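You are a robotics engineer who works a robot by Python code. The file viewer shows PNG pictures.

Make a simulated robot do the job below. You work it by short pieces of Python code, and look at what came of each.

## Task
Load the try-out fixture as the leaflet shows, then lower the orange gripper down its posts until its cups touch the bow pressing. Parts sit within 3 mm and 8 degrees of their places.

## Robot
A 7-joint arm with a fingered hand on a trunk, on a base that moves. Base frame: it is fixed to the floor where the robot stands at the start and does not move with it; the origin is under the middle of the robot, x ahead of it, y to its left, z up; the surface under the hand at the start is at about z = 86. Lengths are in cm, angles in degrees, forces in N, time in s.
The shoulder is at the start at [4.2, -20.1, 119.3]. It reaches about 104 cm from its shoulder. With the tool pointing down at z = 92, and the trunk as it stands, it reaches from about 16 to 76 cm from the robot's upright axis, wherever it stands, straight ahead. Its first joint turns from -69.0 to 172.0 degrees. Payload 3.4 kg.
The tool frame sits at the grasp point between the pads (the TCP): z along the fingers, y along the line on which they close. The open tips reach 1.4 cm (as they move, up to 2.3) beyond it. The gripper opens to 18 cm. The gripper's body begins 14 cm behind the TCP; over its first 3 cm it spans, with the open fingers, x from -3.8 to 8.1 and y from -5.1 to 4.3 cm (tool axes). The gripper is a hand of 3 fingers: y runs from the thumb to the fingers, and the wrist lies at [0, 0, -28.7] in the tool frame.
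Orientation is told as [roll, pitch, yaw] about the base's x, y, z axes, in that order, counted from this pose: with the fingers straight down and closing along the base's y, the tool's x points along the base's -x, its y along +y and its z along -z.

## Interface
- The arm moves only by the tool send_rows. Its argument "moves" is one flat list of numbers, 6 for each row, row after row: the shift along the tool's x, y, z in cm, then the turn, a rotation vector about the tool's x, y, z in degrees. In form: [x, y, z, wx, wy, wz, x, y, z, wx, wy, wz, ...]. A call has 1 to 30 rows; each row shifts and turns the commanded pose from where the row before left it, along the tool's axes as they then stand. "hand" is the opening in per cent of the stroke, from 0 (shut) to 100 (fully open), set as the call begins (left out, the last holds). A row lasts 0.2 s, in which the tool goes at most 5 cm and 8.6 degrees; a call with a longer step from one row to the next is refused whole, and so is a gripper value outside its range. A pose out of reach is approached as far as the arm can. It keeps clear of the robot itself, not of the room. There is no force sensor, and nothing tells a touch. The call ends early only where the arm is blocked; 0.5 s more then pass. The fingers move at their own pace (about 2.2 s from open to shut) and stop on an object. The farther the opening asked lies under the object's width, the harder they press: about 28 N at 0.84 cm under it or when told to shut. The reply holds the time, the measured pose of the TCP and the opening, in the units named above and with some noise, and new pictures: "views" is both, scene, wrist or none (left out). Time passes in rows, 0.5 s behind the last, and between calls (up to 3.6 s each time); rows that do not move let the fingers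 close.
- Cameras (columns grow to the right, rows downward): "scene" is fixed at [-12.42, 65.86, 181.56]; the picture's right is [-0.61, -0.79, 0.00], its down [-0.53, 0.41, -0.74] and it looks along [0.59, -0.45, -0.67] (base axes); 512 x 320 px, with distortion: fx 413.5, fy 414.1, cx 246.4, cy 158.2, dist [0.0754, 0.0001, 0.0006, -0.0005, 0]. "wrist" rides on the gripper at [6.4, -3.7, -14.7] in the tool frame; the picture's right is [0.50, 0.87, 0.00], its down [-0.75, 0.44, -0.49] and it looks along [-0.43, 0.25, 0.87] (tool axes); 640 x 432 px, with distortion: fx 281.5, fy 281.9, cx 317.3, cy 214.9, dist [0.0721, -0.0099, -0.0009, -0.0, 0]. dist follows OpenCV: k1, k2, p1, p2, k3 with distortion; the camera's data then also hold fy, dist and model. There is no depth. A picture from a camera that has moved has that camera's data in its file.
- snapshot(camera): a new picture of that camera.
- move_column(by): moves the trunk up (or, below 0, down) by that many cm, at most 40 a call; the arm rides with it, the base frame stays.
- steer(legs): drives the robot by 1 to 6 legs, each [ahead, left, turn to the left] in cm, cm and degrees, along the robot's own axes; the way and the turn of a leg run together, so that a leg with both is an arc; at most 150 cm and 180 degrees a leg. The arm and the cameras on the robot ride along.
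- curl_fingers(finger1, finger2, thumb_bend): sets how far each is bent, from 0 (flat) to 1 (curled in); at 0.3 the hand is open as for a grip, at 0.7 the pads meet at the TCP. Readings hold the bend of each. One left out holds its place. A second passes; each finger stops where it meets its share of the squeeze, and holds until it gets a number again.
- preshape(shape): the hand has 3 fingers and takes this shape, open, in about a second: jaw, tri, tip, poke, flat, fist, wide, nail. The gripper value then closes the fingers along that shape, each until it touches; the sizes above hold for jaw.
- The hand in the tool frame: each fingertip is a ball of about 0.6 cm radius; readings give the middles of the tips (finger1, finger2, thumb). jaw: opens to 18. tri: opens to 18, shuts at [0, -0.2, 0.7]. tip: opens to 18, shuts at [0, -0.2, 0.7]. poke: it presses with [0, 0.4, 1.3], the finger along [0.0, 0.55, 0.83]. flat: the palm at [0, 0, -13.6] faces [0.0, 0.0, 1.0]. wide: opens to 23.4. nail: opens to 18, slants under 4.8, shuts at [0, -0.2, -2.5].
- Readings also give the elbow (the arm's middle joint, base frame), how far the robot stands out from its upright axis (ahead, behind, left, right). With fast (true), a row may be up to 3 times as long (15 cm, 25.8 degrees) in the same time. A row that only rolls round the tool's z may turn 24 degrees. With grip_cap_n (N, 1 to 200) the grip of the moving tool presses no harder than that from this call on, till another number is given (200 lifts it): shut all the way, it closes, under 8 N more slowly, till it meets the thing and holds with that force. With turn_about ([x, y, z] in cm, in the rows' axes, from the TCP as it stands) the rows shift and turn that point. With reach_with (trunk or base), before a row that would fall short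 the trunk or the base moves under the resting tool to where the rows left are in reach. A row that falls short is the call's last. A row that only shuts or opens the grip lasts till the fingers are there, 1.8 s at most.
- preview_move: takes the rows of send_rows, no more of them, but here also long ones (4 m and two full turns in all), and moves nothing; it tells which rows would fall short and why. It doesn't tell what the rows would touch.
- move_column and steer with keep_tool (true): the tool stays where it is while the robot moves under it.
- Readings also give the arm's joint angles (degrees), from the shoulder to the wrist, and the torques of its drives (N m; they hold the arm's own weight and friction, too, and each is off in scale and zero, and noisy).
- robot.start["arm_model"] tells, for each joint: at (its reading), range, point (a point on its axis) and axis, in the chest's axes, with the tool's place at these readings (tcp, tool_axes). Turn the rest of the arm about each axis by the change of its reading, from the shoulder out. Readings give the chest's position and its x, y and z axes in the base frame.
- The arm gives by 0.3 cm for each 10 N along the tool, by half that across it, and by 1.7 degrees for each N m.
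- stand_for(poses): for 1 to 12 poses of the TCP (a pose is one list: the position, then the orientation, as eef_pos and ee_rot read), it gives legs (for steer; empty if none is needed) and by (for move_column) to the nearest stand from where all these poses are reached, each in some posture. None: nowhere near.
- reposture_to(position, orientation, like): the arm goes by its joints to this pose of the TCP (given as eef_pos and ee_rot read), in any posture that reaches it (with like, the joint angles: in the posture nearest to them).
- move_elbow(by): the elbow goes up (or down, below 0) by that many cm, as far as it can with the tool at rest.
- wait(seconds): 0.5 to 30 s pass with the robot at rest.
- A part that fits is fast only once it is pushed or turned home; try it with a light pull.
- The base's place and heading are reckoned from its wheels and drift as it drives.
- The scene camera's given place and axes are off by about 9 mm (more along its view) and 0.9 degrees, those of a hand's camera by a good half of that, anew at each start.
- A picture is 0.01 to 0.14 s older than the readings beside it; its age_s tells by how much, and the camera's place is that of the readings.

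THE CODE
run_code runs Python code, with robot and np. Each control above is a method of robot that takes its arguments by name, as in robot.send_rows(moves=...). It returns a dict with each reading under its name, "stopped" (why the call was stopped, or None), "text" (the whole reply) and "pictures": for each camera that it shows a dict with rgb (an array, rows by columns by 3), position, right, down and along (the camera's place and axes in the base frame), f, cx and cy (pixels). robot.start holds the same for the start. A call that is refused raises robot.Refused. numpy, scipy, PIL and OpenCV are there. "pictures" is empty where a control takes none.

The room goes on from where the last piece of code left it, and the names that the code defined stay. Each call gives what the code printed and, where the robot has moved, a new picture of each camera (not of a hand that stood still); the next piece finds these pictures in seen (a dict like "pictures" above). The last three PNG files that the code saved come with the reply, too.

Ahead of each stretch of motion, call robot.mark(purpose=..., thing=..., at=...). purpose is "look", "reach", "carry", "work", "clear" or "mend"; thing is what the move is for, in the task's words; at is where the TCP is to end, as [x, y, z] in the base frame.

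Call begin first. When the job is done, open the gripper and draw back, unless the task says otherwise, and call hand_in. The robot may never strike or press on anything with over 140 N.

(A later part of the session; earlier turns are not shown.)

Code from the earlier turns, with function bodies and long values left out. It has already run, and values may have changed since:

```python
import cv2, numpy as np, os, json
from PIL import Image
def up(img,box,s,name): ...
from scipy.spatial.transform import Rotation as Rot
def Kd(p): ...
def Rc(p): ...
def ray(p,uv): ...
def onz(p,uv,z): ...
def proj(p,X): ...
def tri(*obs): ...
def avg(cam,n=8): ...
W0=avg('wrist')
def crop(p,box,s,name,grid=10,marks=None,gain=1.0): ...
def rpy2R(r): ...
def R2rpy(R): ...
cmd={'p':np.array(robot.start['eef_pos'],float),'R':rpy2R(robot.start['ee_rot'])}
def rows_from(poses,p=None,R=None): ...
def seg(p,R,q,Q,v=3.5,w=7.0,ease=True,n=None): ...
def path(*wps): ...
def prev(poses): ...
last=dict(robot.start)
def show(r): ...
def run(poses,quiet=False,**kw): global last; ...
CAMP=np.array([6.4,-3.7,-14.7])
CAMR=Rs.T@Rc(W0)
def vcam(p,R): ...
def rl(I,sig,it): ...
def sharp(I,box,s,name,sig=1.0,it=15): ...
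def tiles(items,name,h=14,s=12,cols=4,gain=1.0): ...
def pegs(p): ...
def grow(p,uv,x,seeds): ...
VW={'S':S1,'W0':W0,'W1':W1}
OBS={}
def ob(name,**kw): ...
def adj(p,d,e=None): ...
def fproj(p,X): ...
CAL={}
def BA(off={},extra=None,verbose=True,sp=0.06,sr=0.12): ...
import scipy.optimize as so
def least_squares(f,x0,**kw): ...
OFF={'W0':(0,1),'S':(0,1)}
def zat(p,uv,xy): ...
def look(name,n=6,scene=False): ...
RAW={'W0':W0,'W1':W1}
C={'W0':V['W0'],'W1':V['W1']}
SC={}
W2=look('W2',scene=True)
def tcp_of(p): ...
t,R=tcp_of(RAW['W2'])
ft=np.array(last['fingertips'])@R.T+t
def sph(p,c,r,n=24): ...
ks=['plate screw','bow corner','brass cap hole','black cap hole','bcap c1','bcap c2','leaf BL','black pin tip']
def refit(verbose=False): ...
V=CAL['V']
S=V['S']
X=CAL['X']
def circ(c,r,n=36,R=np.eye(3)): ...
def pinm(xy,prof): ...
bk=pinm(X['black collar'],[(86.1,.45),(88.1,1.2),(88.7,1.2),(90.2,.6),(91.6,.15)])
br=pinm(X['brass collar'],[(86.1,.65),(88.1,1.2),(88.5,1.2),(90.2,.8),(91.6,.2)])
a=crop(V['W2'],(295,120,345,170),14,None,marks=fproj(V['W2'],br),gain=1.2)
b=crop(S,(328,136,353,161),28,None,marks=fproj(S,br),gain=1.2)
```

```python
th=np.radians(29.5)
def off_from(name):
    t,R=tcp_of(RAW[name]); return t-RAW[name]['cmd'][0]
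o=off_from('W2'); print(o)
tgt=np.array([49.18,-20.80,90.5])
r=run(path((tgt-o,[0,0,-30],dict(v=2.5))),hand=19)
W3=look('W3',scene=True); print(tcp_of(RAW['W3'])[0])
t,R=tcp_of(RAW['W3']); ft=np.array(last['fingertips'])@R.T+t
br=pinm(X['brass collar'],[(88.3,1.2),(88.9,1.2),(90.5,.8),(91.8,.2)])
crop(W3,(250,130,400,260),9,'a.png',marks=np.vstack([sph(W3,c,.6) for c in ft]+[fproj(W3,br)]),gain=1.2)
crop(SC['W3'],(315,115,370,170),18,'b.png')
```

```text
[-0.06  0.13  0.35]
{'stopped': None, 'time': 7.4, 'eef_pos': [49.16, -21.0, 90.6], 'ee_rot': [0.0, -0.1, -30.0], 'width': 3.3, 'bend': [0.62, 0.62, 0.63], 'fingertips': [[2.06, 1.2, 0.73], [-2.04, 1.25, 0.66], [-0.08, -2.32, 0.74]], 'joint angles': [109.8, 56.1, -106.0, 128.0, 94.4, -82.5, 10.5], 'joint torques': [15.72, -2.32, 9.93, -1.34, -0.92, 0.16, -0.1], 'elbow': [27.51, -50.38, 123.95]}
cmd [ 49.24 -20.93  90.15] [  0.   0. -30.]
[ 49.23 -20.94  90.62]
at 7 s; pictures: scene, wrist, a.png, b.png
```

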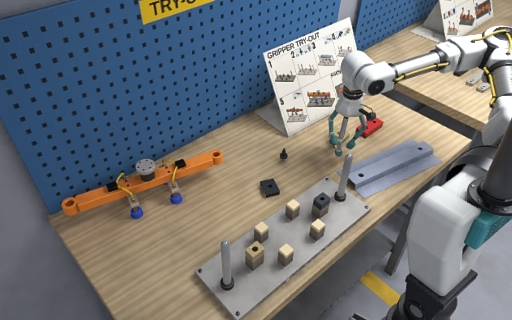

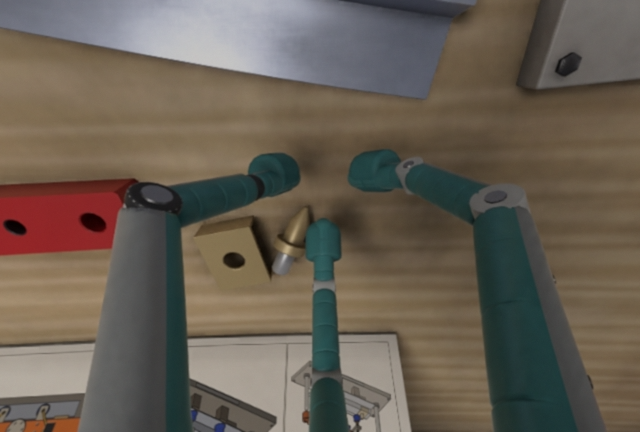

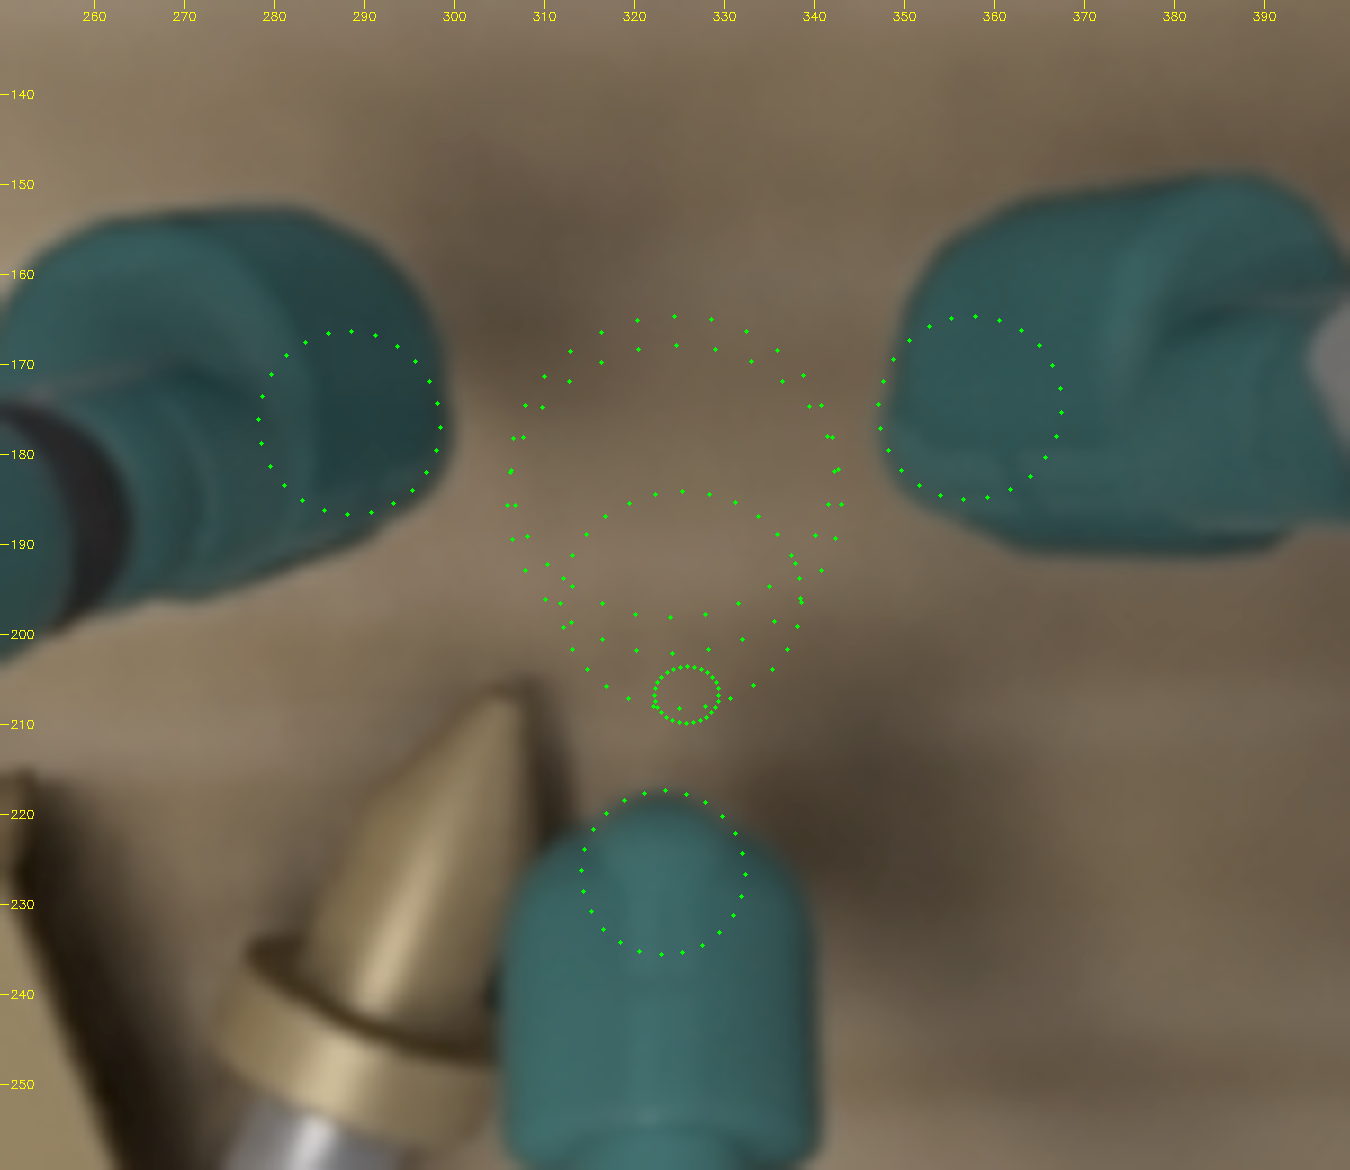

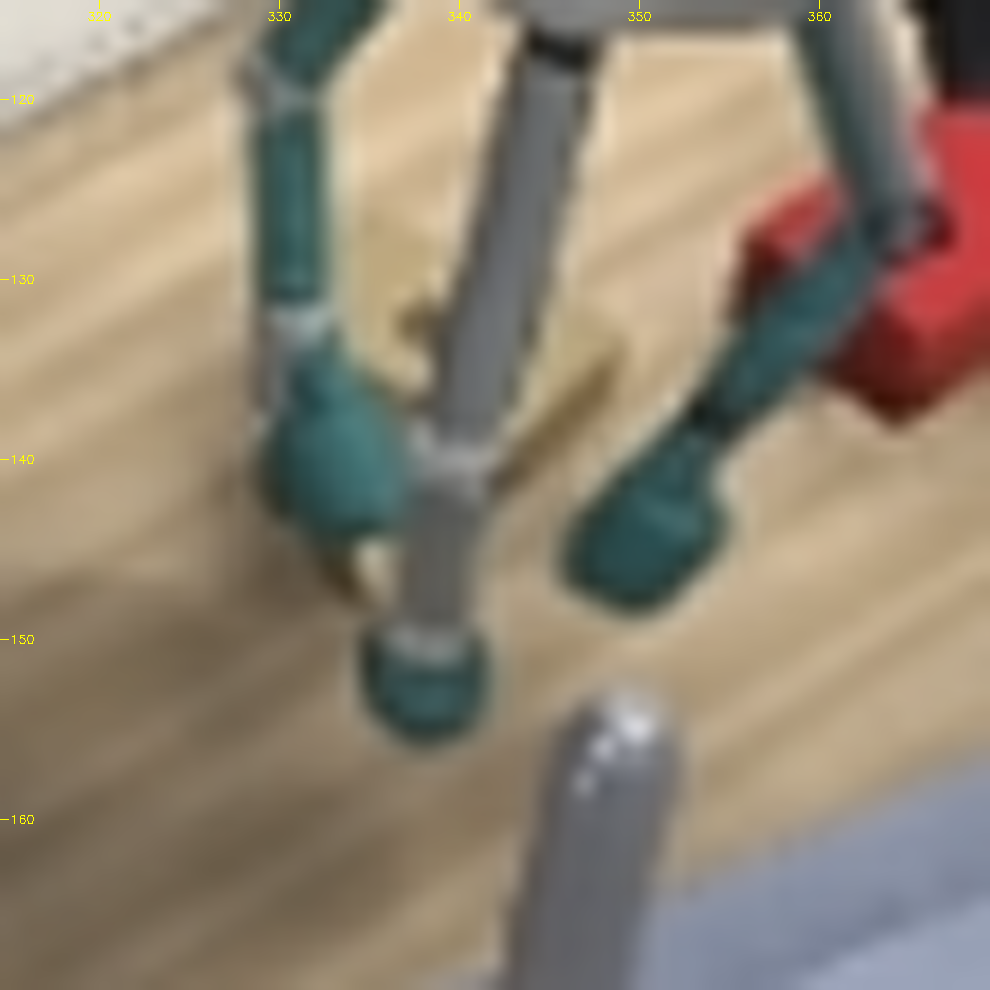

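```python
W3b=look('W3b',n=12,scene=True); print(tcp_of(RAW['W3b'])[0],R2rpy(tcp_of(RAW['W3b'])[1]))
crop(W3b,(245,195,345,290),13,'a.png',gain=1.2)
crop(W3b,(230,135,430,300),7,'b.png',gain=1.6)
print(robot.start['arm_model']['tcp'],last['chest position'],last['trunk travel left (down, up)'],last['robot x, y, heading'],last['stands out'])
```

```text
[ 49.23 -20.94  90.62] [  0.13   0.03 -29.85]
[45.55, -5.45, 10.92] [2.69, -0.54, 118.67] [-30.0, 24.2] [0.3, 0.32, -0.0] [56.3, 25.6, 23.8, 58.3]
at 7 s; pictures: a.png, b.png
```

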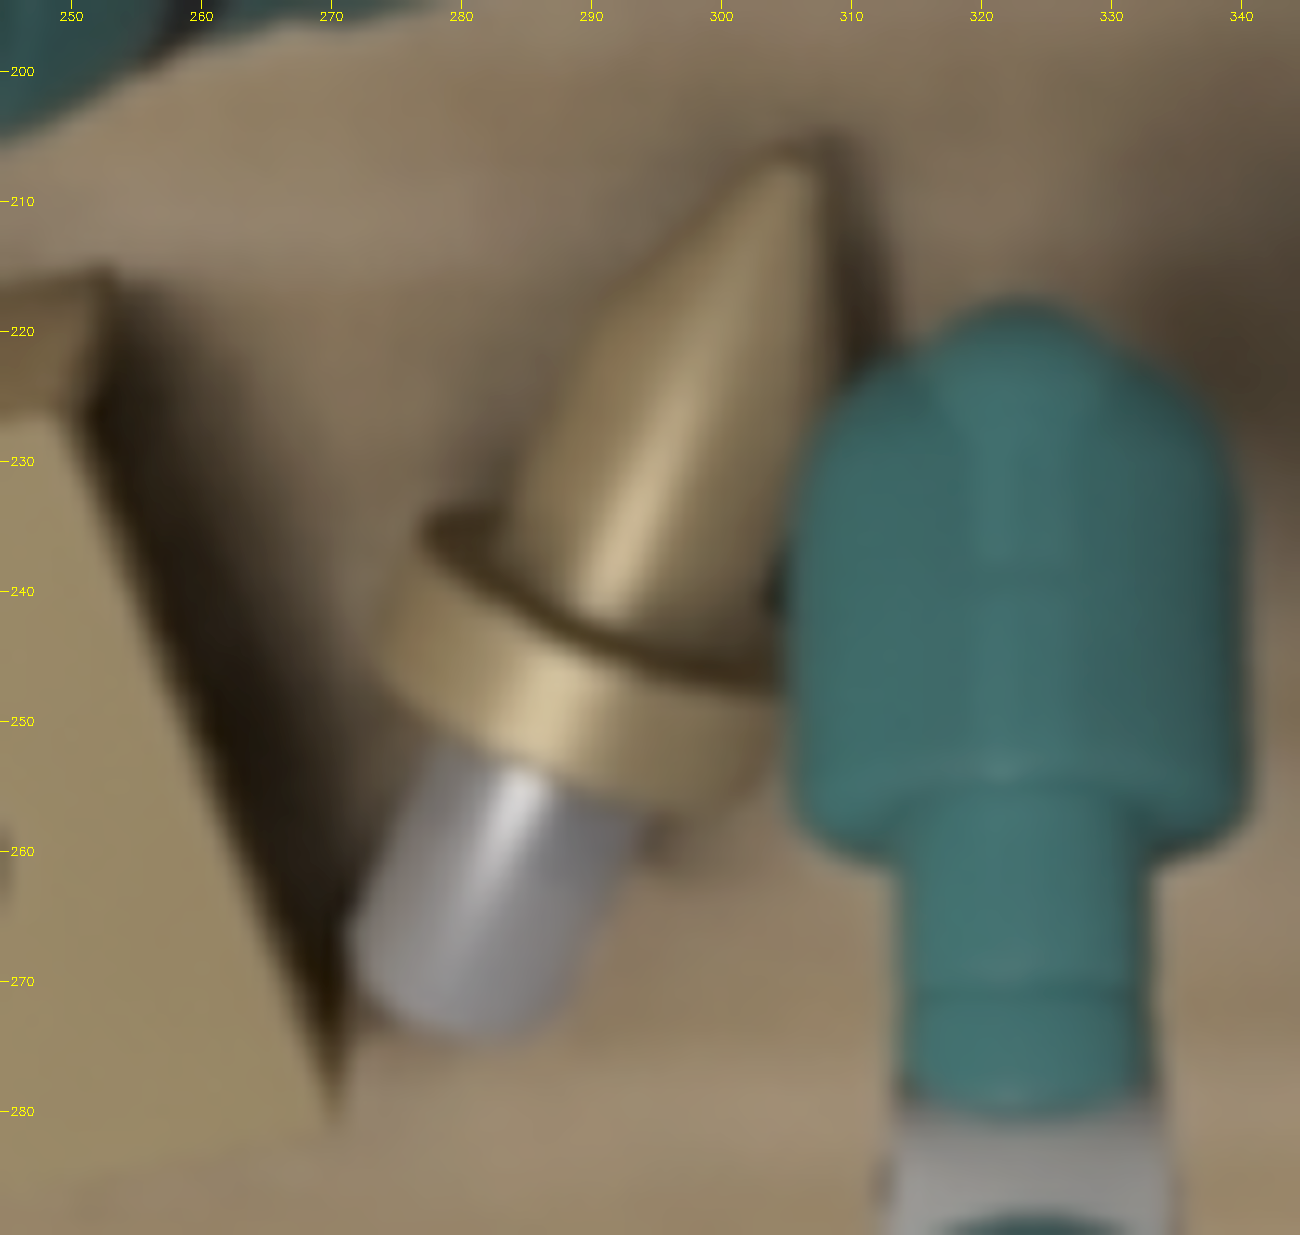

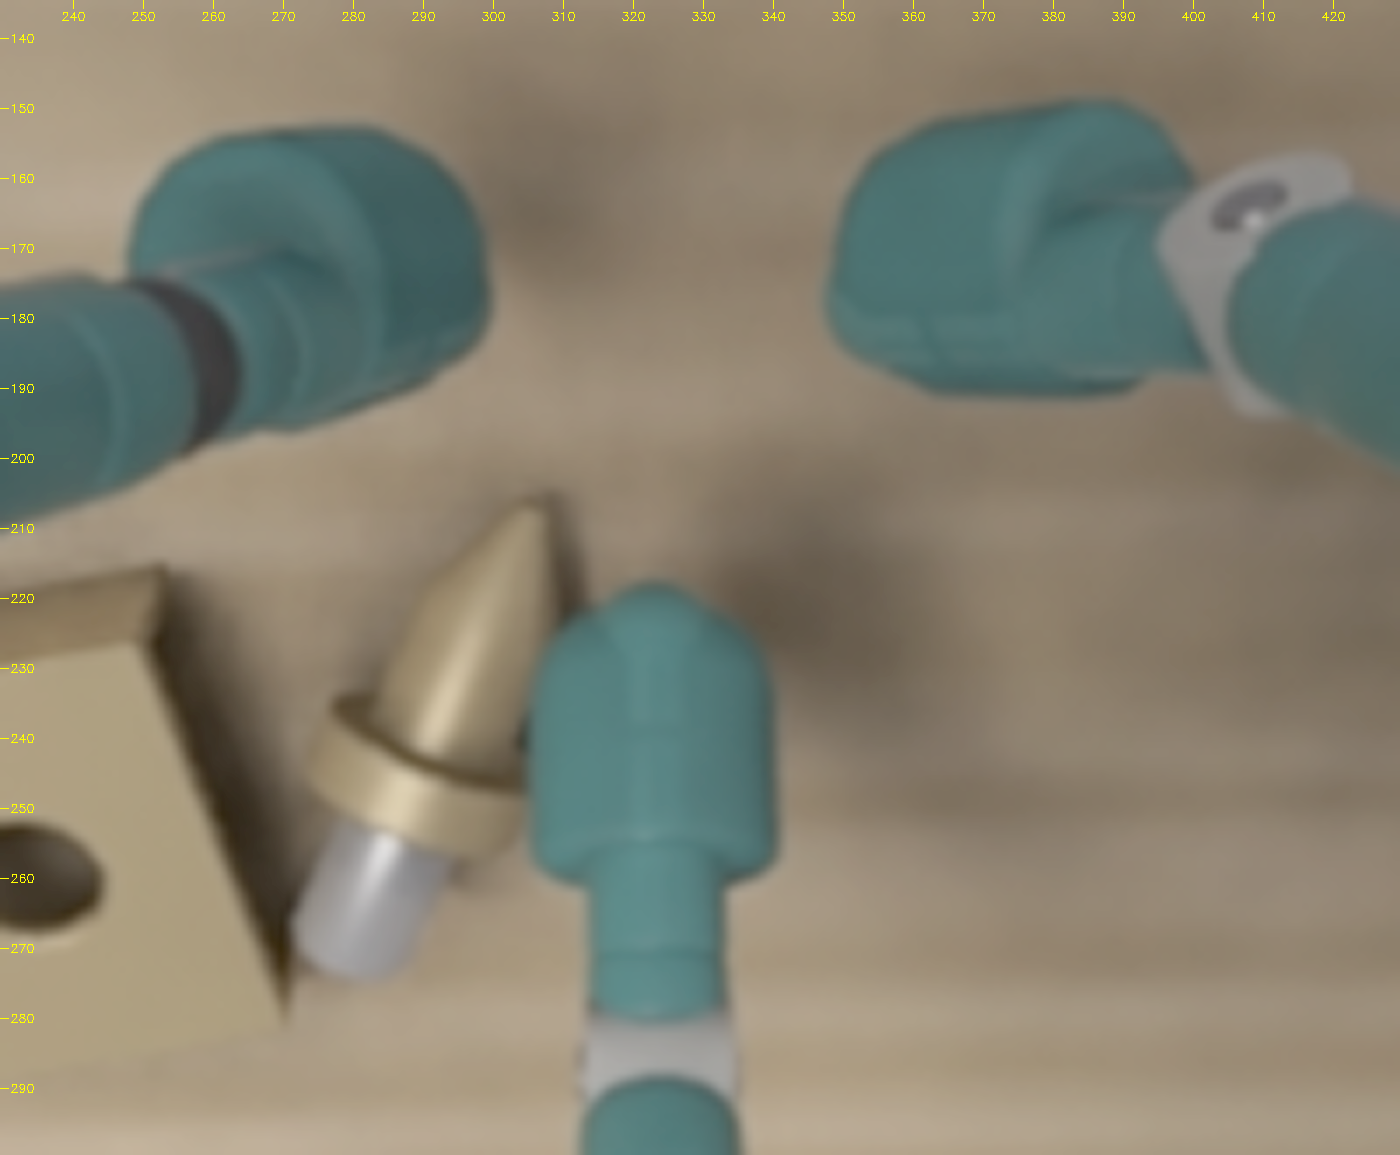

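```python
VW['W3']=RAW['W3b']; 
X=CAL['X'];ks=['plate screw','bow corner','brass cap hole','bcap c1','leaf BL']
tiles([(W3b,fproj(W3b,X[k]),k) for k in ks],'b.png',h=15,gain=1.2,cols=5)
def frame(a):
    a=a/np.linalg.norm(a); u=np.cross([0,0,1.],a); u=u/np.linalg.norm(u) if np.linalg.norm(u)>1e-6 else np.array([1.,0,0]); return np.c_[u,np.cross(a,u),a]
def hullsd(pts,q):
    h=cv2.convexHull(pts.astype(np.float32)); return np.array([-cv2.pointPolygonTest(h,(float(a),float(b)),True) for a,b in q])
def rev(c,a,prof,n=48):
    F=frame(a); return np.vstack([circ(c+F[:,2]*s,r,n,F) for s,r in prof])
# s measured from the collar's top face toward the tip
top=[(283.5,233),(286.5,226),(290.3,218.5),(297,212.3),(303,206.7),(306,205.8),(308.2,208),(308.7,216),(309,223),(307,229)]
col=[(276.7,235),(274.5,240),(272.7,245),(276,250),(296,257),(301,255),(303.5,251),(280,233.3)]
sh=[(276.5,254),(273.5,261),(271.2,266.5),(274,272),(280,274.5),(286,273.3),(289.3,268),(292.7,260)]
rim=[(278,237.3),(284,241.3),(290,244.4),(296,246.6),(302,247.7)]
def pinpose(x):
    az,el=np.radians(x[2:4]); a=np.array([np.cos(el)*np.cos(az),np.cos(el)*np.sin(az),np.sin(el)])
    return np.array([x[0],x[1],86.4+1.2*np.cos(el)+max(0,.8*np.sin(el))]),a
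def f(x):
    c,a=pinpose(x); rc,lc,lt,hc,rs,ls=x[4:10]
    return np.r_[hullsd(fproj(W3b,rev(c,a,[(0,rc),(lc,rc),(lt,.18)])),top),hullsd(fproj(W3b,rev(c,a,[(0,1.2),(-hc,1.2)])),col),hullsd(fproj(W3b,rev(c,a,[(-hc,rs),(-hc-ls+.15,rs),(-hc-ls,rs-.15)])),sh),hullsd(fproj(W3b,rev(c,a,[(0,1.2)])),rim)]
s=so.least_squares(f,[54,-23,158,-15,.8,1.5,3,.7,.6,1.9],diff_step=1e-3);print(s.x,s.fun)
pc,pa=pinpose(s.x);print(pc,pa,pc+pa*s.x[6],pc-pa*(s.x[7]+s.x[9]))
rc,lc,lt,hc,rs,ls=s.x[4:]
crop(W3b,(245,195,345,290),13,'a.png',gain=1.2,marks=fproj(W3b,rev(pc,pa,[(0,rc),(lc,rc),(lt,.18),(0,1.2),(-hc,1.2),(-hc-ls+.15,rs)])))
print('clip',[onz(W3b,u,88.0) for u in[(249.5,226),(270,281),(194,236),(217,288)]],onz(W3b,(253,215.5),86.4))
```

```text
[ 54.41 -23.27 155.16 -18.23   0.77   1.63   2.91   0.86   0.67   1.88] [ 0.28  0.25 -0.32 -0.51 -0.31  0.19 -0.07  0.18  0.25 -0.2   0.25  0.34  0.2   0.5  -0.62 -0.72 -0.04  0.06 -0.23 -0.22 -0.24  0.14  0.03 -0.23
  0.44  0.36  0.24 -0.19 -0.06  0.03  0.09]
[ 54.41 -23.27  87.54] [-0.86  0.4  -0.31] [ 51.9  -22.11  86.63] [ 56.78 -24.37  88.4 ]
clip [array([ 52.79, -26.25,  88.  ]), array([ 58.17, -25.18,  88.  ]), array([ 53.65, -30.43,  88.  ]), array([ 58.88, -29.64,  88.  ])] [ 52.82 -26.31  86.4 ]
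at 7 s; pictures: b.png, a.png
```

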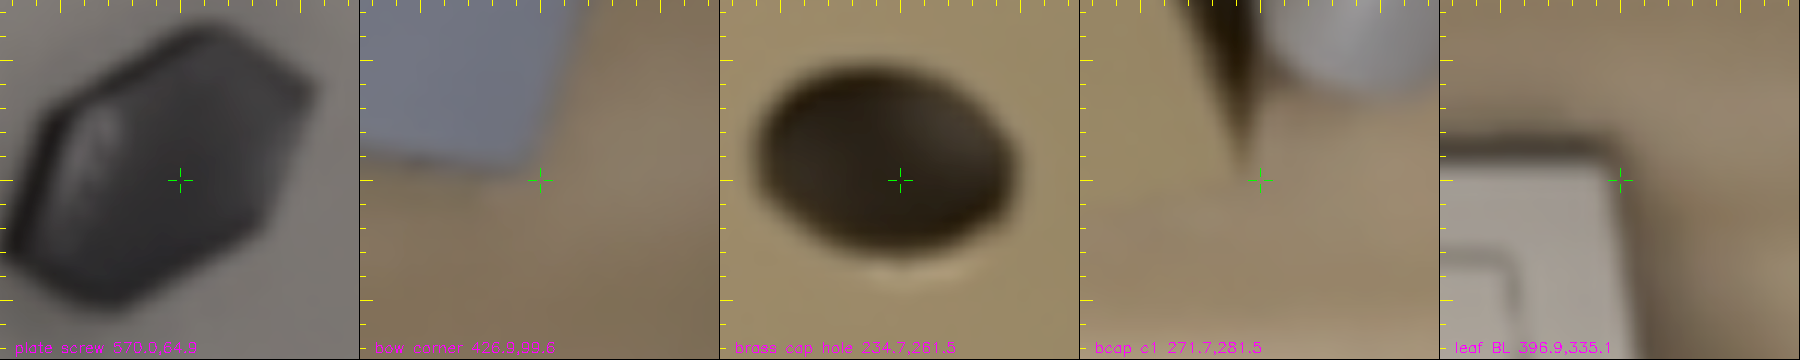

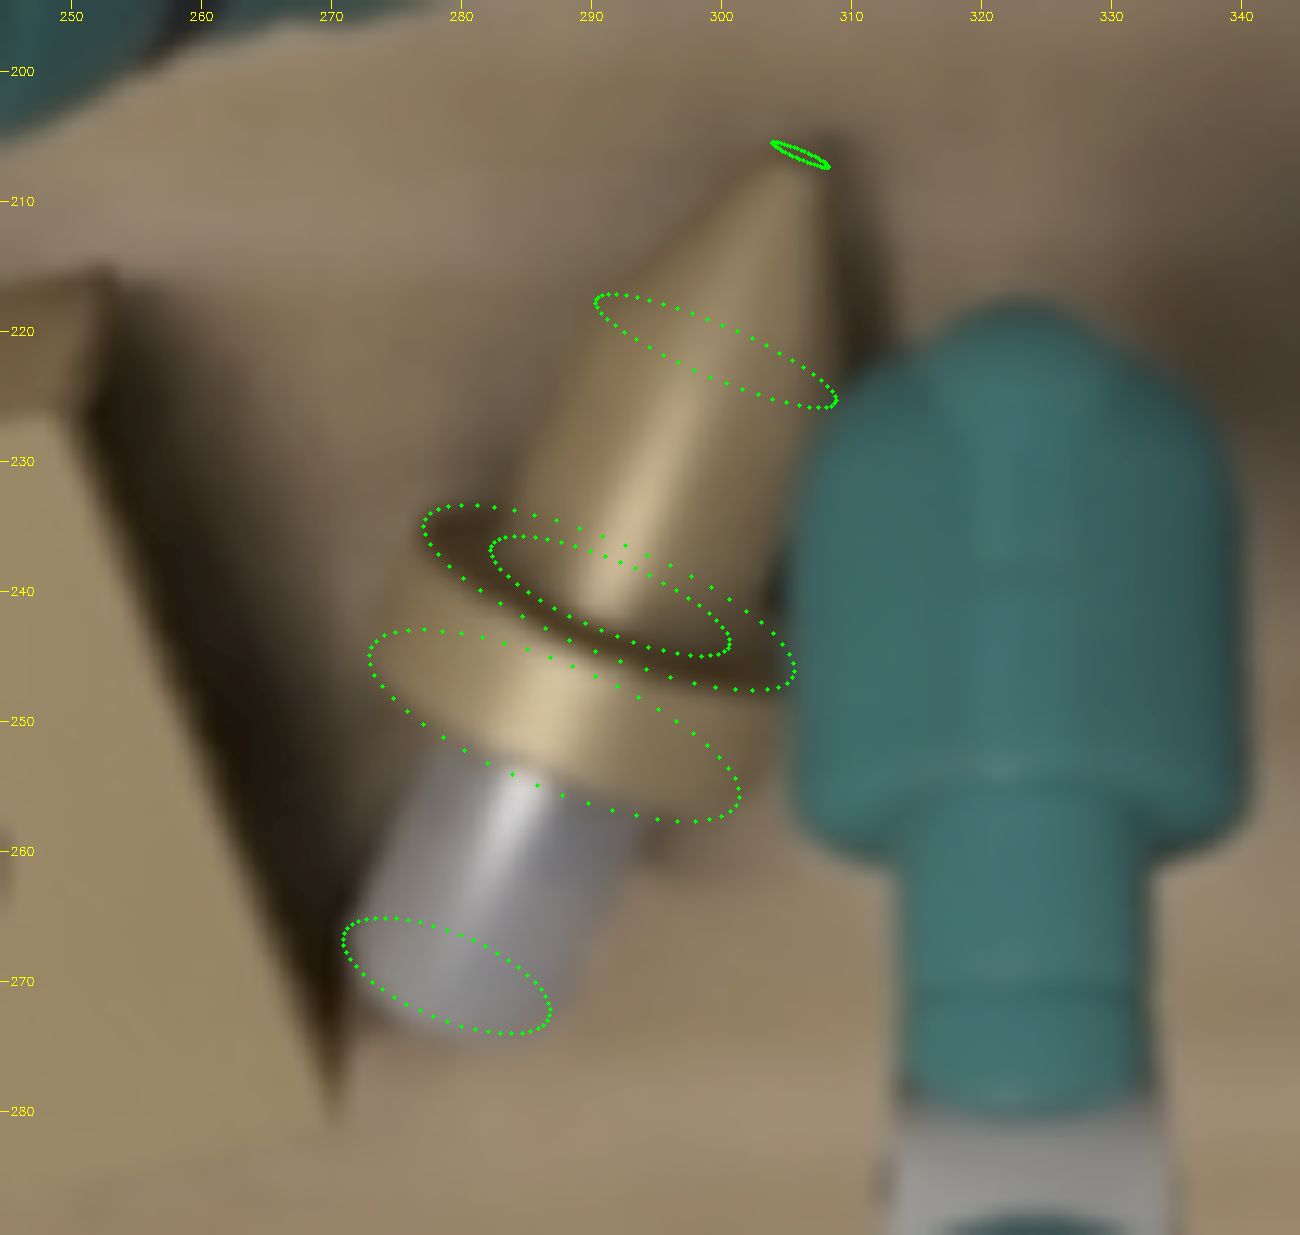

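```python
ob('plate screw',W3=(568.6,64.0));ob('bow corner',W3=(425.5,98.8));ob('brass cap hole',W3=(233.7,260.0));ob('bcap c1',W3=(270.3,281));ob('leaf BL',W3=(395.8,333.5))
RAW['W3']=RAW['W3b']
refit(True)
# tool-frame camera
def toolcam():
    q=dict(W0); q['position']=CAMP.copy(); q['right'],q['down'],q['along']=CAMR.T; return adj(q,CAL['dw'])
TC=toolcam()
I=RAW['W3b']['rgb'].astype(float); m=((I[...,1]-I[...,0])>8).astype(np.uint8)
cs,_=cv2.findContours(cv2.resize(((I[...,1]-I[...,0])).astype(np.float32),None,fx=4,fy=4,interpolation=cv2.INTER_LINEAR).__gt__(6).astype(np.uint8),cv2.RETR_LIST,cv2.CHAIN_APPROX_NONE)
B=(np.vstack([c[:,0] for c in cs])+.5)/4-.5
sel=[B[(B[:,0]>346)&(B[:,0]<398)&(B[:,1]>145)&(B[:,1]<195)&~((B[:,0]>388)&(B[:,1]>160))],B[(B[:,0]>303)&(B[:,0]<343)&(B[:,1]>215)&(B[:,1]<259)],B[(B[:,0]>246)&(B[:,0]<302)&(B[:,1]>150)&(B[:,1]<200)&~((B[:,0]<270)&(B[:,1]>170))]]
sel=[b[::8] for b in sel]
ER=np.array([[.866,.5,0],[-.866,.5,0],[0,-1,0]]);EZ=np.array([0,0,1.])
def padpts(i,rho,x,zt=.71):
    g,o,r,s0,s1,e=x[:6]; g=np.radians(g); er=ER[i]; d=-np.sin(g)*er+np.cos(g)*EZ; n=np.cos(g)*er+np.sin(g)*EZ
    b=er*rho+EZ*zt; c=b+o*n
    prof=[(-s0-e+e*np.sin(t),r-e+e*np.cos(t)) for t in np.linspace(0,np.pi/2,4)]+[(-s1+.2,r),(-s1,r-.2)]
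    u=np.random.RandomState(0).randn(300,3);u/=np.linalg.norm(u,axis=1)[:,None]
    return np.vstack([rev(c,d,prof,24),b+.6*u])
def f(x): return np.concatenate([hullsd(fproj(TC,padpts(i,2.35,x)+x[6:9]),sel[i]) for i in range(3)]+[x[6:9]/.1])
s=so.least_squares(f,[35,.5,1.15,-.2,2,.5,0.01,0.01,0.01],diff_step=1e-2,loss='soft_l1');print(s.x,s.fun.std());PAD=s.x
crop(W3b,(230,135,430,300),7,'b.png',gain=1.6,marks=np.vstack([fproj(TC,padpts(i,2.35,PAD)[:144]+PAD[6:9]) for i in range(3)]))
def onplane(uv,offs):
    t=np.array([.5,-.866,0]); v=ray(TC,uv); k=(offs-TC['position']@t)/(v@t); q=TC['position']+k*v; return np.array([q@ER[0],q[2]])
for rho,a,b in[(9.6,(574,184),(523,117)),(3.55,(521.5,191),(428.5,155.5)),(2.35,(495,195),(408.5,164))]: print(rho,onplane(a,.85),onplane(b,.7))
```

```text
cost 23.204182084403435 ds [ 0.19  0.45 -0.52 -1.4   0.06 -0.09] dw [-0.29  0.11 -0.41 -0.25  0.3   0.15] sd [0.17 0.13 0.14 0.11 0.15 0.15] g [82.25 60.17 88.78  3.71  3.8   3.81]
{'W0': [0.01, 0.0, -0.01, 0.06, 0.02, 0.03], 'W1': [-0.02, -0.03, -0.02, 0.05, 0.04, -0.09], 'W2': [-0.02, -0.03, 0.01, -0.05, 0.0, 0.05], 'W3': [0.02, 0.05, 0.02, 0.02, -0.05, 0.03]}
brass cap hole [ 56.01 -27.78  87.98] sd [0.15 0.21 0.24] {'S': [0.0, 0.2], 'W0': [0.0, 0.1], 'W2': [-0.1, -0.1], 'W3': [0.0, 0.1]}
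black cap hole [51.36  7.74 88.  ] sd [0.15 0.21 0.2 ] {'S': [0.0, -0.0], 'W0': [-0.1, 0.1], 'W2': [0.0, -0.1]}
plate screw [42.66 -8.04 88.35] sd [0.12 0.18 0.19] {'S': [0.3, 0.0], 'W0': [0.0, -0.0], 'W2': [0.1, 0.0], 'W3': [-0.0, 0.0]}
leaf BL [ 66.52 -13.2   86.64] sd [0.16 0.22 0.21] {'S': [-0.2, 0.2], 'W0': [0.4, -0.2], 'W1': [-0.2, -0.3], 'W2': [-0.1, 0.2], 'W3': [-0.0, 0.2]}
leaf TL [ 81.55 -12.88 112.8 ] sd [0.19 0.25 0.18] {'S': [0.1, 0.2], 'W0': [-0.4, 0.2], 'W1': [0.3, -0.3]}
bow corner [ 44.41 -14.32  86.36] sd [0.12 0.17 0.22] {'S': [-0.6, -0.5], 'W0': [-0.2, 0.4], 'W2': [-0.2, -0.4], 'W3': [0.0, -0.1]}
black sock [34.46  3.34 94.59] sd [0.14 0.18 0.23] {'S': [-0.0, -0.0], 'W0': [-0.0, -0.0]}
brass sock [32.74 28.29 94.5 ] sd [0.2  0.21 0.21] {'S': [-0.2, -0.1], 'W0': [-0.0, -0.1]}
gr R [66.9  16.68 94.87] sd [0.22 0.25 0.25] {'S': [0.2, 0.2], 'W0': [-0.0, 0.2]}
gr L [74.63 59.12 94.85] sd [0.32 0.32 0.23] {'S': [0.2, 0.3], 'W0': [-0.1, 0.3]}
flange [70.92 37.77 99.35] sd [0.26 0.28 0.22] {'S': [0.2, 0.3], 'W0': [-0.1, 0.3]}
screw L near [24.66 39.76 88.24] sd [0.24 0.22 0.22] {'S': [-0.0, -0.0], 'W0': [-0.0, -0.0]}
leaf TR [ 82.67 -55.28 112.7 ] sd [0.42 0.36 0.2 ] {'W1': [-0.0, 0.0], 'S': [-0.1, 0.1]}
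bcap c1 [ 58.29 -25.06  87.92] sd [0.14 0.2  0.21] {'W0': [-0.2, -0.1], 'W1': [-0.2, -0.1], 'S': [0.3, -0.2], 'W2': [0.1, 0.4], 'W3': [0.2, -0.1]}
bcap c2 [ 59.17 -29.32  88.03] sd [0.15 0.2  0.23] {'W0': [0.1, 0.2], 'W1': [-0.0, -0.1], 'S': [0.3, -0.1]}
black pin tip [58.61 -4.07 91.77] sd [0.15 0.21 0.21] {'S': [0.0, 0.2], 'W1': [0.2, 0.3], 'W2': [-0.2, -0.2]}
brass tip [ 49.16 -20.81  91.72] sd [0.14 0.18 0.32] {'W2': [0.0, -0.0], 'W0': [-0.0, 0.0]}
brass collar [ 49.13 -20.78  88.52] sd [0.13 0.19 0.27] {'W2': [0.0, 0.2], 'W0': [0.0, -0.2], 'S': [0.1, 0.2]}
black collar [58.58 -4.1  88.65] sd [0.15 0.21 0.21] {'W2': [0.0, 0.1], 'W0': [-0.1, -0.1], 'S': [-0.0, 0.2]}
cost 23.204182084403435 [-0.29  0.11 -0.41 -0.25  0.3   0.15]
[40.49  0.45  1.14 -0.52  2.02  0.92 -0.02  0.1  -0.05] 1.1303817765731214
9.6 [ 7.54 -8.36] [ 9.14 -3.59]
3.55 [ 6.67 -7.82] [ 5.78 -2.83]
2.35 [ 6.15 -7.52] [ 4.9  -2.67]
at 7 s; pictures: b.png
```

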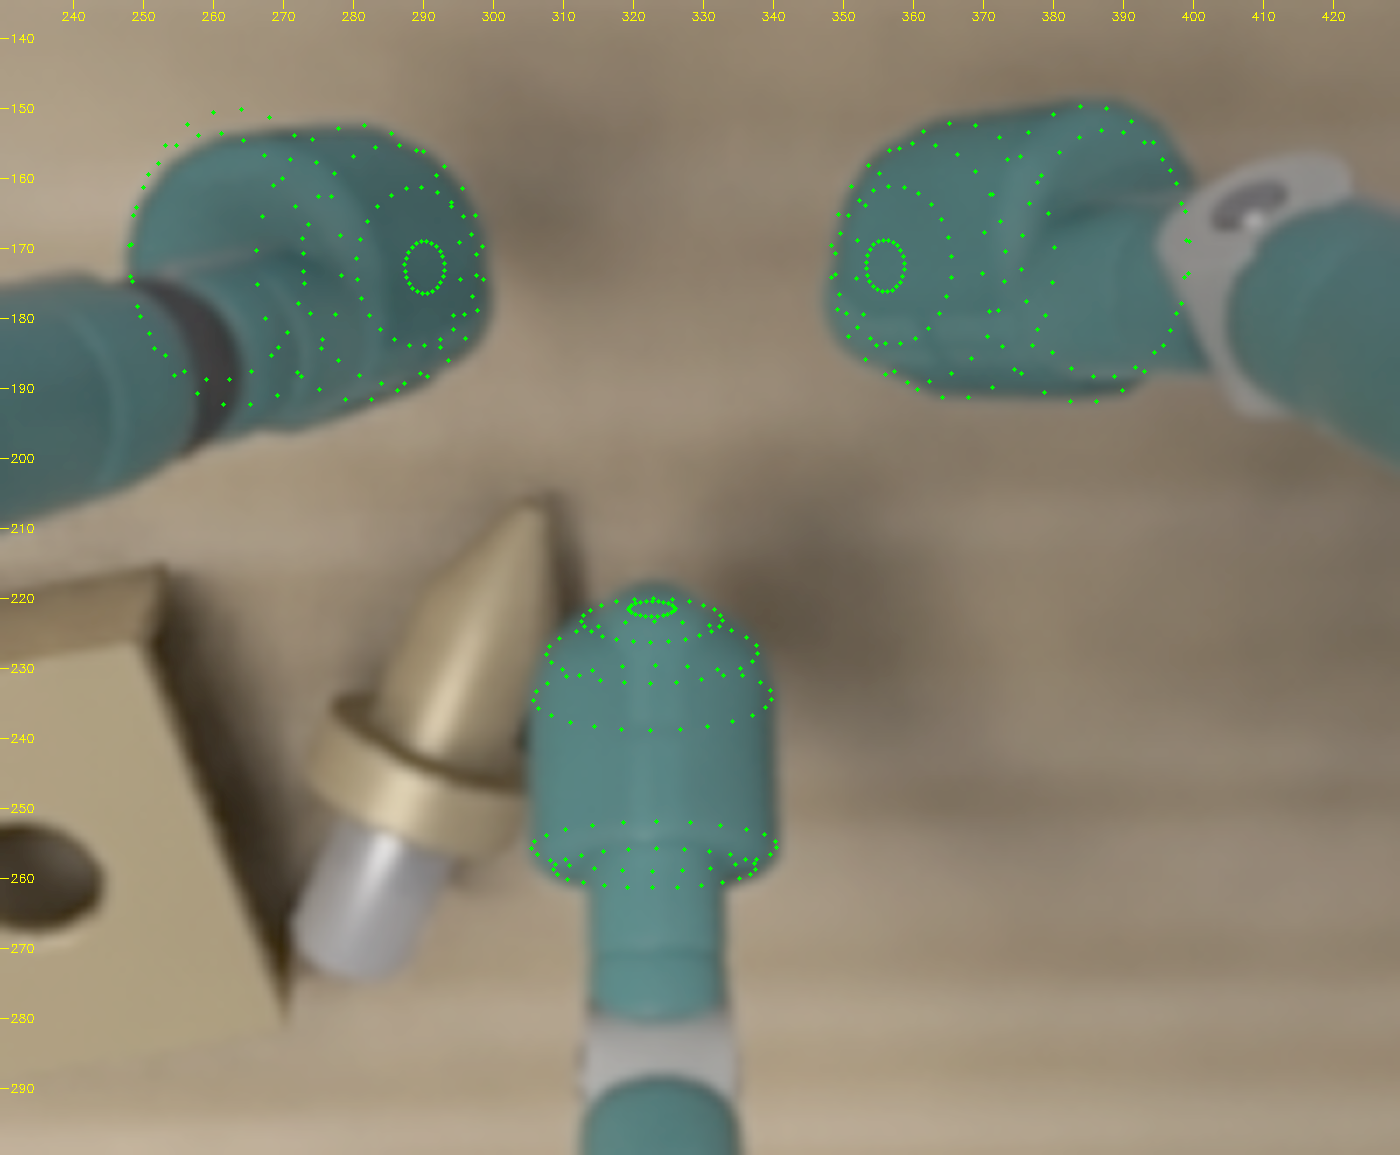

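```python
V=CAL['V'];S=V['S'];X=CAL['X'];W3b=C['W3']
ZT=86.38
def pinpose(x):
    az,el=np.radians(x[2:4]); a=np.array([np.cos(el)*np.cos(az),np.cos(el)*np.sin(az),np.sin(el)])
    return np.array([x[0],x[1],ZT+x[10]*np.cos(el)]),a
def f(x):
    c,a=pinpose(x); rc,lc,lt,hc,rs,ls,rr=x[4:11]
    return np.r_[hullsd(fproj(W3b,rev(c,a,[(0,rc),(lc,rc),(lt,.18)])),top),hullsd(fproj(W3b,rev(c,a,[(0,rr),(-hc,rr)])),col),hullsd(fproj(W3b,rev(c,a,[(-hc,rs),(-hc-ls+.15,rs),(-hc-ls,rs-.15)])),sh),hullsd(fproj(W3b,rev(c,a,[(0,rr)])),rim)]
s=so.least_squares(f,[54.4,-23.2,155,-18,.8,1.6,3,.8,.7,1.9,1.25],diff_step=1e-3);print(s.x,s.fun.std())
pc,pa=pinpose(s.x);print(pc,pa,pc+pa*s.x[6]); PINB=s.x[4:]
Rz=lambda a:Rot.from_euler('z',a,degrees=True).as_matrix()
Ry=lambda a:Rot.from_euler('y',a,degrees=True).as_matrix()
Rx=lambda a:Rot.from_euler('x',a,degrees=True).as_matrix()
def tilted(az,tau): return Rz(az)@Ry(-tau)@rpy2R([0,0,-30])   # finger2 on the az side
RHO=1.68
PIN_T=np.array([0,0,.71])-ER[1]*RHO/2     # pinch point of thumb and finger1, tool frame
for tau in(40,45,50,55,60):
    R=tilted(-15,tau)
    low=[((padpts(i,RHO,PAD)-PIN_T)@R.T)[:,2].min() for i in(0,2)]
    print(tau,low,'cam',R@(CAMP-PIN_T),'wrist',R@(np.array([0,0,-28.7])-PIN_T))
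g=pc+pa*1.0;print('pinch',g)
for az,tau in[(-15,50),(-15,45),(-10,50)]:
    R=tilted(az,tau); p=np.array([g[0],g[1],ZT+1.2])-R@PIN_T
    prev([(np.array([49,-21,96.]),cmd['R']),(p+[0,0,6],R),(p,R)])
    for az2 in(270,250,230,290):
        R2=tilted(az2,-(108-tau)); p2=np.array([32.74,28.29,96.5])-R2@PIN_T
        print(az,tau,az2,robot.stand_for(poses=[list(p)+list(R2rpy(R)),list(p2)+list(R2rpy(R2))])['text'])
```

```text
[ 54.46 -23.18 155.2  -18.28   0.78   1.64   2.92   0.87   0.68   1.89   1.21] 0.301105354289829
[ 54.46 -23.18  87.52] [-0.86  0.4  -0.31] [ 51.94 -22.01  86.61]
40 [np.float64(-1.2945287616871812), np.float64(-1.2945627681718768)] cam [-14.42   3.86   7.59] wrist [-17.64   4.73  23.07]
45 [np.float64(-1.3116725433984753), np.float64(-1.3117065758690776)] cam [-15.     4.02   6.26] wrist [-19.51   5.23  21.39]
50 [np.float64(-1.330554039209041), np.float64(-1.3305966243607326)] cam [-15.47   4.14   4.89] wrist [-21.24   5.69  19.55]
55 [np.float64(-1.3641639014057565), np.float64(-1.3642083635547622)] cam [-15.82   4.24   3.47] wrist [-22.8    6.11  17.56]
60 [np.float64(-1.3873916526080894), np.float64(-1.3874376533706085)] cam [-16.06   4.3    2.03] wrist [-24.2    6.48  15.43]
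pinch [ 53.6  -22.78  87.21]
would fall short: row 2, 3 (row 2: joint 4 at its end (1 is at the shoulder); short by 2.6 cm and 26.0 degrees; another posture of the arm reaches the last pose; with reach_with the robot looks for a place from which the rows are in reach)
fingertips at the last pose, as now bent (base frame): [[53.9, -20.9, 87.6], [55.5, -23.4, 90.2], [52.8, -24.7, 87.6]]
-15 50 270 legs: []
by: 0.0
-15 50 250 legs: []
by: 0.0
-15 50 230 legs: []
by: 0.0
-15 50 290 legs: []
by: 0.0
would fall short: row 2, 3 (row 2: joint 4 at its end (1 is at the shoulder); short by 2.3 cm and 21.0 degrees; another posture of the arm reaches the last pose; with reach_with the robot looks for a place from which the rows are in reach)
fingertips at the last pose, as now bent (base frame): [[53.9, -20.8, 87.6], [55.7, -23.4, 90.1], [52.8, -24.7, 87.6]]
-15 45 270 legs: []
by: 0.0
-15 45 250 legs: []
by: 0.0
-15 45 230 legs: []
by: 0.0
-15 45 290 legs: []
by: 0.0
would fall short: row 2, 3 (row 2: joint 4 at its end (1 is at the shoulder); short by 2.7 cm and 27.0 degrees; another posture of the arm reaches the last pose; with reach_with the robot looks for a place from which the rows are in reach)
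fingertips at the last pose, as now bent (base frame): [[53.7, -20.8, 87.6], [55.5, -23.2, 90.2], [53.0, -24.8, 87.6]]
-10 50 270 legs: []
by: 0.0
-10 50 250 legs: []
by: 0.0
-10 50 230 legs: []
by: 0.0
-10 50 290 legs: []
by: 0.0
at 7 s; pictures: scene, wrist
```

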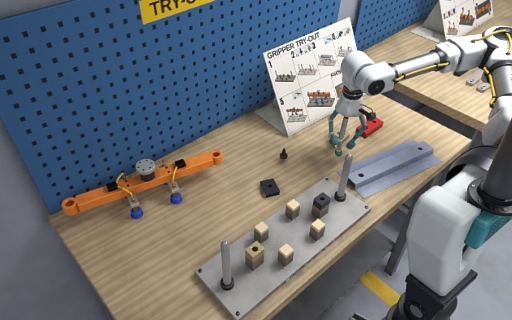

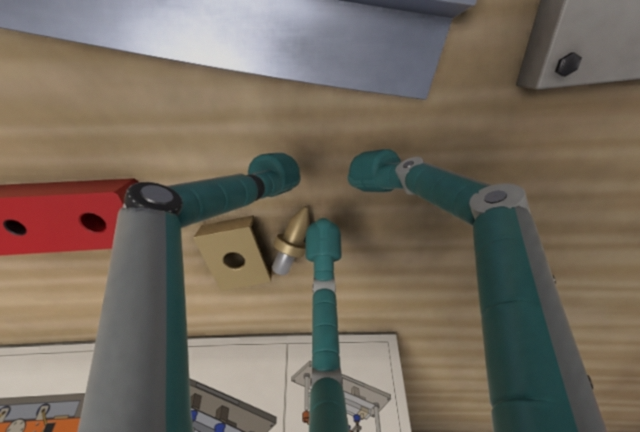

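```python
AM=robot.start['arm_model'];AP=np.array(AM['point']);AA=np.array(AM['axis']);AA/=np.linalg.norm(AA,axis=1)[:,None];Q0=np.array(AM['at']);RG=np.array(AM['range'])
def fk(q,cp,cR):
    R=np.eye(3);t=np.zeros(3);pts=[];ax=[]
    for i in range(7):
        pts.append(R@AP[i]+t);ax.append(R@AA[i])
        Ri=Rot.from_rotvec(AA[i]*np.radians(q[i]-Q0[i])).as_matrix()
        t=t+R@(AP[i]-Ri@AP[i]);R=R@Ri
    return cp+cR@(R@np.array(AM['tcp'])+t),cR@R@np.array(AM['tool_axes']).T,cp+np.array(pts)@cR.T,np.array(ax)@cR.T
def chest(r=None):
    r=r or last; return np.array(r['chest position']),np.array(r['chest axes']).T
p,R,pts,_=fk(last['joint angles'],*chest());print(p,R2rpy(R),pts)
def ik(p,R,q0,cp,cR,w=0.02):
    def f(q):
        a,A,_,_=fk(q,cp,cR); return np.r_[a-p,Rot.from_matrix(A@R.T).as_rotvec()*50,w*(q-q0)*.1]
    s=so.least_squares(f,np.clip(q0,RG[:,0]+.1,RG[:,1]-.1),bounds=(RG[:,0],RG[:,1])); return s.x,np.linalg.norm(s.fun[:6])
POSTS=[np.array([35.05,-5.6]),np.array([32.2,37.35])]
def postclear(pts,p):
    L=np.vstack([np.linspace(pts[3],pts[5],20),np.linspace(pts[5],p,20)[:12]]); 
    return [round(float(np.min(np.hypot(np.linalg.norm(L[:,:2]-c,axis=1),np.maximum(L[:,2]-105.2,0)))),1) for c in POSTS]
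def track(poses,dz=0,dxy=(0,0),q=None,every=3):
    cp,cR=chest();cp=cp+[dxy[0],dxy[1],dz];q=np.array(last['joint angles']) if q is None else q
    for i,(p,R) in enumerate(poses):
        q,e=ik(p,R,q,cp,cR); pts=fk(q,cp,cR)[2]
        if i%every==0 or i==len(poses)-1: print(i,q.round(0),round(e,2),'elb',pts[3].round(0),'wr',pts[5].round(0),postclear(pts,p))
    return q
tau=48;R1=tilted(-15,tau); p1=np.array([g[0],g[1],ZT+1.3])-R1@PIN_T
for dz in(10,18):
  for az2 in (335,272):
    R2=tilted(az2-180,108-tau)@Rz(180)*1 if False else tilted(az2,-(108-tau))
    p2=np.array([32.74,28.29,96.5])-R2@PIN_T
    print(dz,az2); track(path((p1+[0,0,6],R1),(p1,R1),(p1+[0,0,15],tilted(-15,10)),(p2+[0,0,8],R2),(p2,R2)),dz,every=7)
```

```text
[ 48.94 -20.69  90.9 ] [ -0.04  -0.38 -30.05] [[  4.3  -12.77 118.56]
 [  4.29 -20.26 118.55]
 [ 10.5  -29.84 120.25]
 [ 27.69 -50.48 124.01]
 [ 34.5  -40.91 122.77]
 [ 48.79 -20.58 119.62]
 [ 48.81 -20.6  114.12]]
10 335
0 [  99.   56. -113.  128.   77.  -73.   15.] 0.0 elb [ 28. -50. 129.] wr [ 48. -21. 119.] [20.5, 60.6]
7 [  88.   60. -120.  142.   19.  -83.   49.] 0.0 elb [ 26. -52. 125.] wr [ 35. -18. 116.] [15.1, 56.5]
14 [  86.   59. -120.  139.   18.  -82.   52.] 0.0 elb [ 26. -52. 124.] wr [ 36. -18. 114.] [14.5, 56.1]
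21 [ 108.   56. -100.  127.   89.  -85.   26.] 0.0 elb [ 28. -50. 133.] wr [ 49. -20. 132.] [24.6, 62.1]
28 [105.  37. -94. 115. 112. -85.  36.] 0.0 elb [ 37. -41. 134.] wr [ 53.  -8. 132.] [17.8, 48.1]
35 [ 94.  13. -88.  94. 131. -82.  40.] 0.0 elb [ 42. -26. 128.] wr [ 56.   8. 125.] [22.4, 29.6]
42 [ 83.  -1. -85.  77. 137. -80.  38.] 0.0 elb [ 42. -16. 121.] wr [ 56.  17. 116.] [18.2, 17.9]
44 [ 79.  -3. -88.  73. 134. -80.  34.] 0.0 elb [ 41. -15. 118.] wr [ 56.  17. 110.] [15.0, 17.7]
10 272
0 [  99.   56. -113.  128.   77.  -73.   15.] 0.0 elb [ 28. -50. 129.] wr [ 48. -21. 119.] [20.5, 60.6]
7 [  88.   60. -120.  142.   19.  -83.   49.] 0.0 elb [ 26. -52. 125.] wr [ 35. -18. 116.] [15.1, 56.5]
14 [  86.   59. -120.  139.   18.  -82.   52.] 0.0 elb [ 26. -52. 124.] wr [ 36. -18. 114.] [14.5, 56.1]
21 [ 107.   57. -100.  128.   88.  -84.   28.] 0.0 elb [ 28. -51. 133.] wr [ 49. -21. 132.] [24.7, 62.2]
28 [104.  48. -94. 128. 104. -73.  57.] 0.0 elb [ 32. -47. 133.] wr [ 48. -14. 131.] [16.2, 49.6]
35 [ 91.  38. -94. 136.  85. -43. 106.] 0.0 elb [ 37. -41. 126.] wr [ 41.  -5. 124.] [14.8, 32.1]
42 [ 63.  25. -91. 134.  40. -42. 142.] 0.0 elb [ 35. -34. 110.] wr [ 34.   2. 116.] [9.4, 20.7]
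44 [ 58.  26. -94. 130.  36. -38. 139.] 0.0 elb [ 33. -34. 107.] wr [ 34.   2. 110.] [4.8, 20.6]
18 335
0 [  91.   53. -116.  123.   68.  -67.   16.] 0.0 elb [ 29. -49. 133.] wr [ 48. -21. 119.] [20.5, 60.6]
7 [  77.   57. -121.  133.    9.  -79.   53.] 0.0 elb [ 26. -51. 128.] wr [ 35. -18. 116.] [15.1, 56.5]
14 [  75.   56. -121.  130.    8.  -78.   56.] 0.0 elb [ 26. -50. 127.] wr [ 36. -18. 114.] [14.5, 56.1]
21 [  98.   56. -104.  127.   78.  -80.   28.] 0.0 elb [ 29. -50. 137.] wr [ 49. -20. 132.] [24.6, 62.1]
28 [ 96.  37. -97. 116. 103. -81.  35.] 0.0 elb [ 37. -41. 137.] wr [ 53.  -8. 132.] [17.8, 48.1]
35 [ 85.  13. -89.  92. 123. -80.  38.] 0.0 elb [ 42. -26. 130.] wr [ 56.   8. 125.] [22.4, 29.6]
42 [ 75.  -3. -86.  71. 129. -82.  33.] 0.0 elb [ 40. -15. 124.] wr [ 56.  17. 116.] [19.1, 17.9]
44 [ 70.  -6. -88.  65. 127. -82.  28.] 0.0 elb [ 39. -13. 121.] wr [ 56.  17. 110.] [15.7, 17.7]
18 272
0 [  91.   53. -116.  123.   68.  -67.   16.] 0.0 elb [ 29. -49. 133.] wr [ 48. -21. 119.] [20.5, 60.6]
7 [  77.   57. -121.  133.    9.  -79.   53.] 0.0 elb [ 26. -51. 128.] wr [ 35. -18. 116.] [15.1, 56.5]
14 [  75.   56. -121.  130.    8.  -78.   56.] 0.0 elb [ 26. -50. 127.] wr [ 36. -18. 114.] [14.5, 56.1]
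21 [  98.   56. -103.  127.   77.  -79.   29.] 0.0 elb [ 28. -51. 137.] wr [ 49. -21. 132.] [24.7, 62.2]
28 [ 94.  48. -97. 128.  92. -69.  57.] 0.0 elb [ 32. -47. 136.] wr [ 48. -14. 131.] [16.2, 49.6]
35 [ 77.  37. -93. 132.  74. -44. 102.] 0.0 elb [ 35. -41. 126.] wr [ 41.  -5. 124.] [14.8, 32.1]
42 [ 50.  25. -89. 128.  38. -40. 130.] 0.0 elb [ 30. -34. 111.] wr [ 34.   2. 116.] [10.1, 20.7]
44 [ 46.  25. -91. 122.  36. -35. 126.] 0.0 elb [ 28. -34. 110.] wr [ 34.   2. 110.] [5.7, 20.6]
at 7 s; pictures: none, as the robot has not moved
```

```python
tau=48;AZ=-17;R1=tilted(AZ,tau); g=pc+pa*1.05; p1=np.array([g[0],g[1],g[2]+.05])-R1@PIN_T
cp,cR=chest()
for dz in(12,15,18): print(dz,ik(p1,R1,np.array([77,57,-121,133,9,-79,53.]),cp+[0,0,dz],cR))
robot.mark(purpose='mend',thing='brass pin',at=[float(x) for x in p1])
r=robot.move_column(by=15); last=r; show(r); print(r['chest position'],r['chest axes'],r['trunk travel left (down, up)'],r['robot x, y, heading'])
def sync(name='tmp'):
    q=look(name,n=1); t,R=tcp_of(RAW[name]); cmd['p'],cmd['R']=t,R; RAW[name]['cmd']=(t.copy(),R.copy()); print('sync',t,R2rpy(R)); return q
sync()
ps=path((p1+[-1.5,0.5,4],R1,dict(v=3)),(p1,R1)); prev(ps)
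```

```text
12 (array([  73.59,   54.36, -121.74,  131.17,   -0.13,  -85.86,   59.85]), np.float64(0.00015751841397394528))
15 (array([  70.98,   52.82, -122.63,  127.18,   -2.58,  -84.04,   61.91]), np.float64(0.0001970819690441573))
18 (array([  68.47,   51.14, -123.35,  122.94,   -4.7 ,  -82.19,   64.04]), np.float64(0.00024543400656077134))
{'stopped': None, 'time': 9.6, 'eef_pos': [49.15, -21.03, 105.31], 'ee_rot': [-0.1, -0.1, -30.0], 'width': 3.3, 'bend': [0.62, 0.62, 0.63], 'fingertips': [[2.06, 1.2, 0.73], [-2.04, 1.25, 0.66], [-0.08, -2.32, 0.74]], 'joint angles': [77.4, 54.1, -73.8, 123.9, 86.6, -99.1, 8.5], 'joint torques': [17.13, 1.15, 10.54, 0.53, -0.79, 0.0, -0.11], 'elbow': [26.79, -49.29, 129.08]}
cmd [ 49.24 -20.93  90.15] [  0.   0. -30.]
[0.48, -0.61, 133.68] [[1.0, 0.0, -0.0084], [0.0, 1.0, 0.0046], [0.0084, -0.0046, 1.0]] [-44.3, 9.9] [0.3, 0.32, -0.0]
sync [ 49.24 -20.9  105.37] [  0.27   0.07 -29.92]
every row is in reach
fingertips at the last pose, as now bent (base frame): [[53.9, -21.0, 87.0], [55.5, -23.6, 89.6], [52.7, -24.9, 87.0]]
at 10 s; pictures: scene, wrist
```

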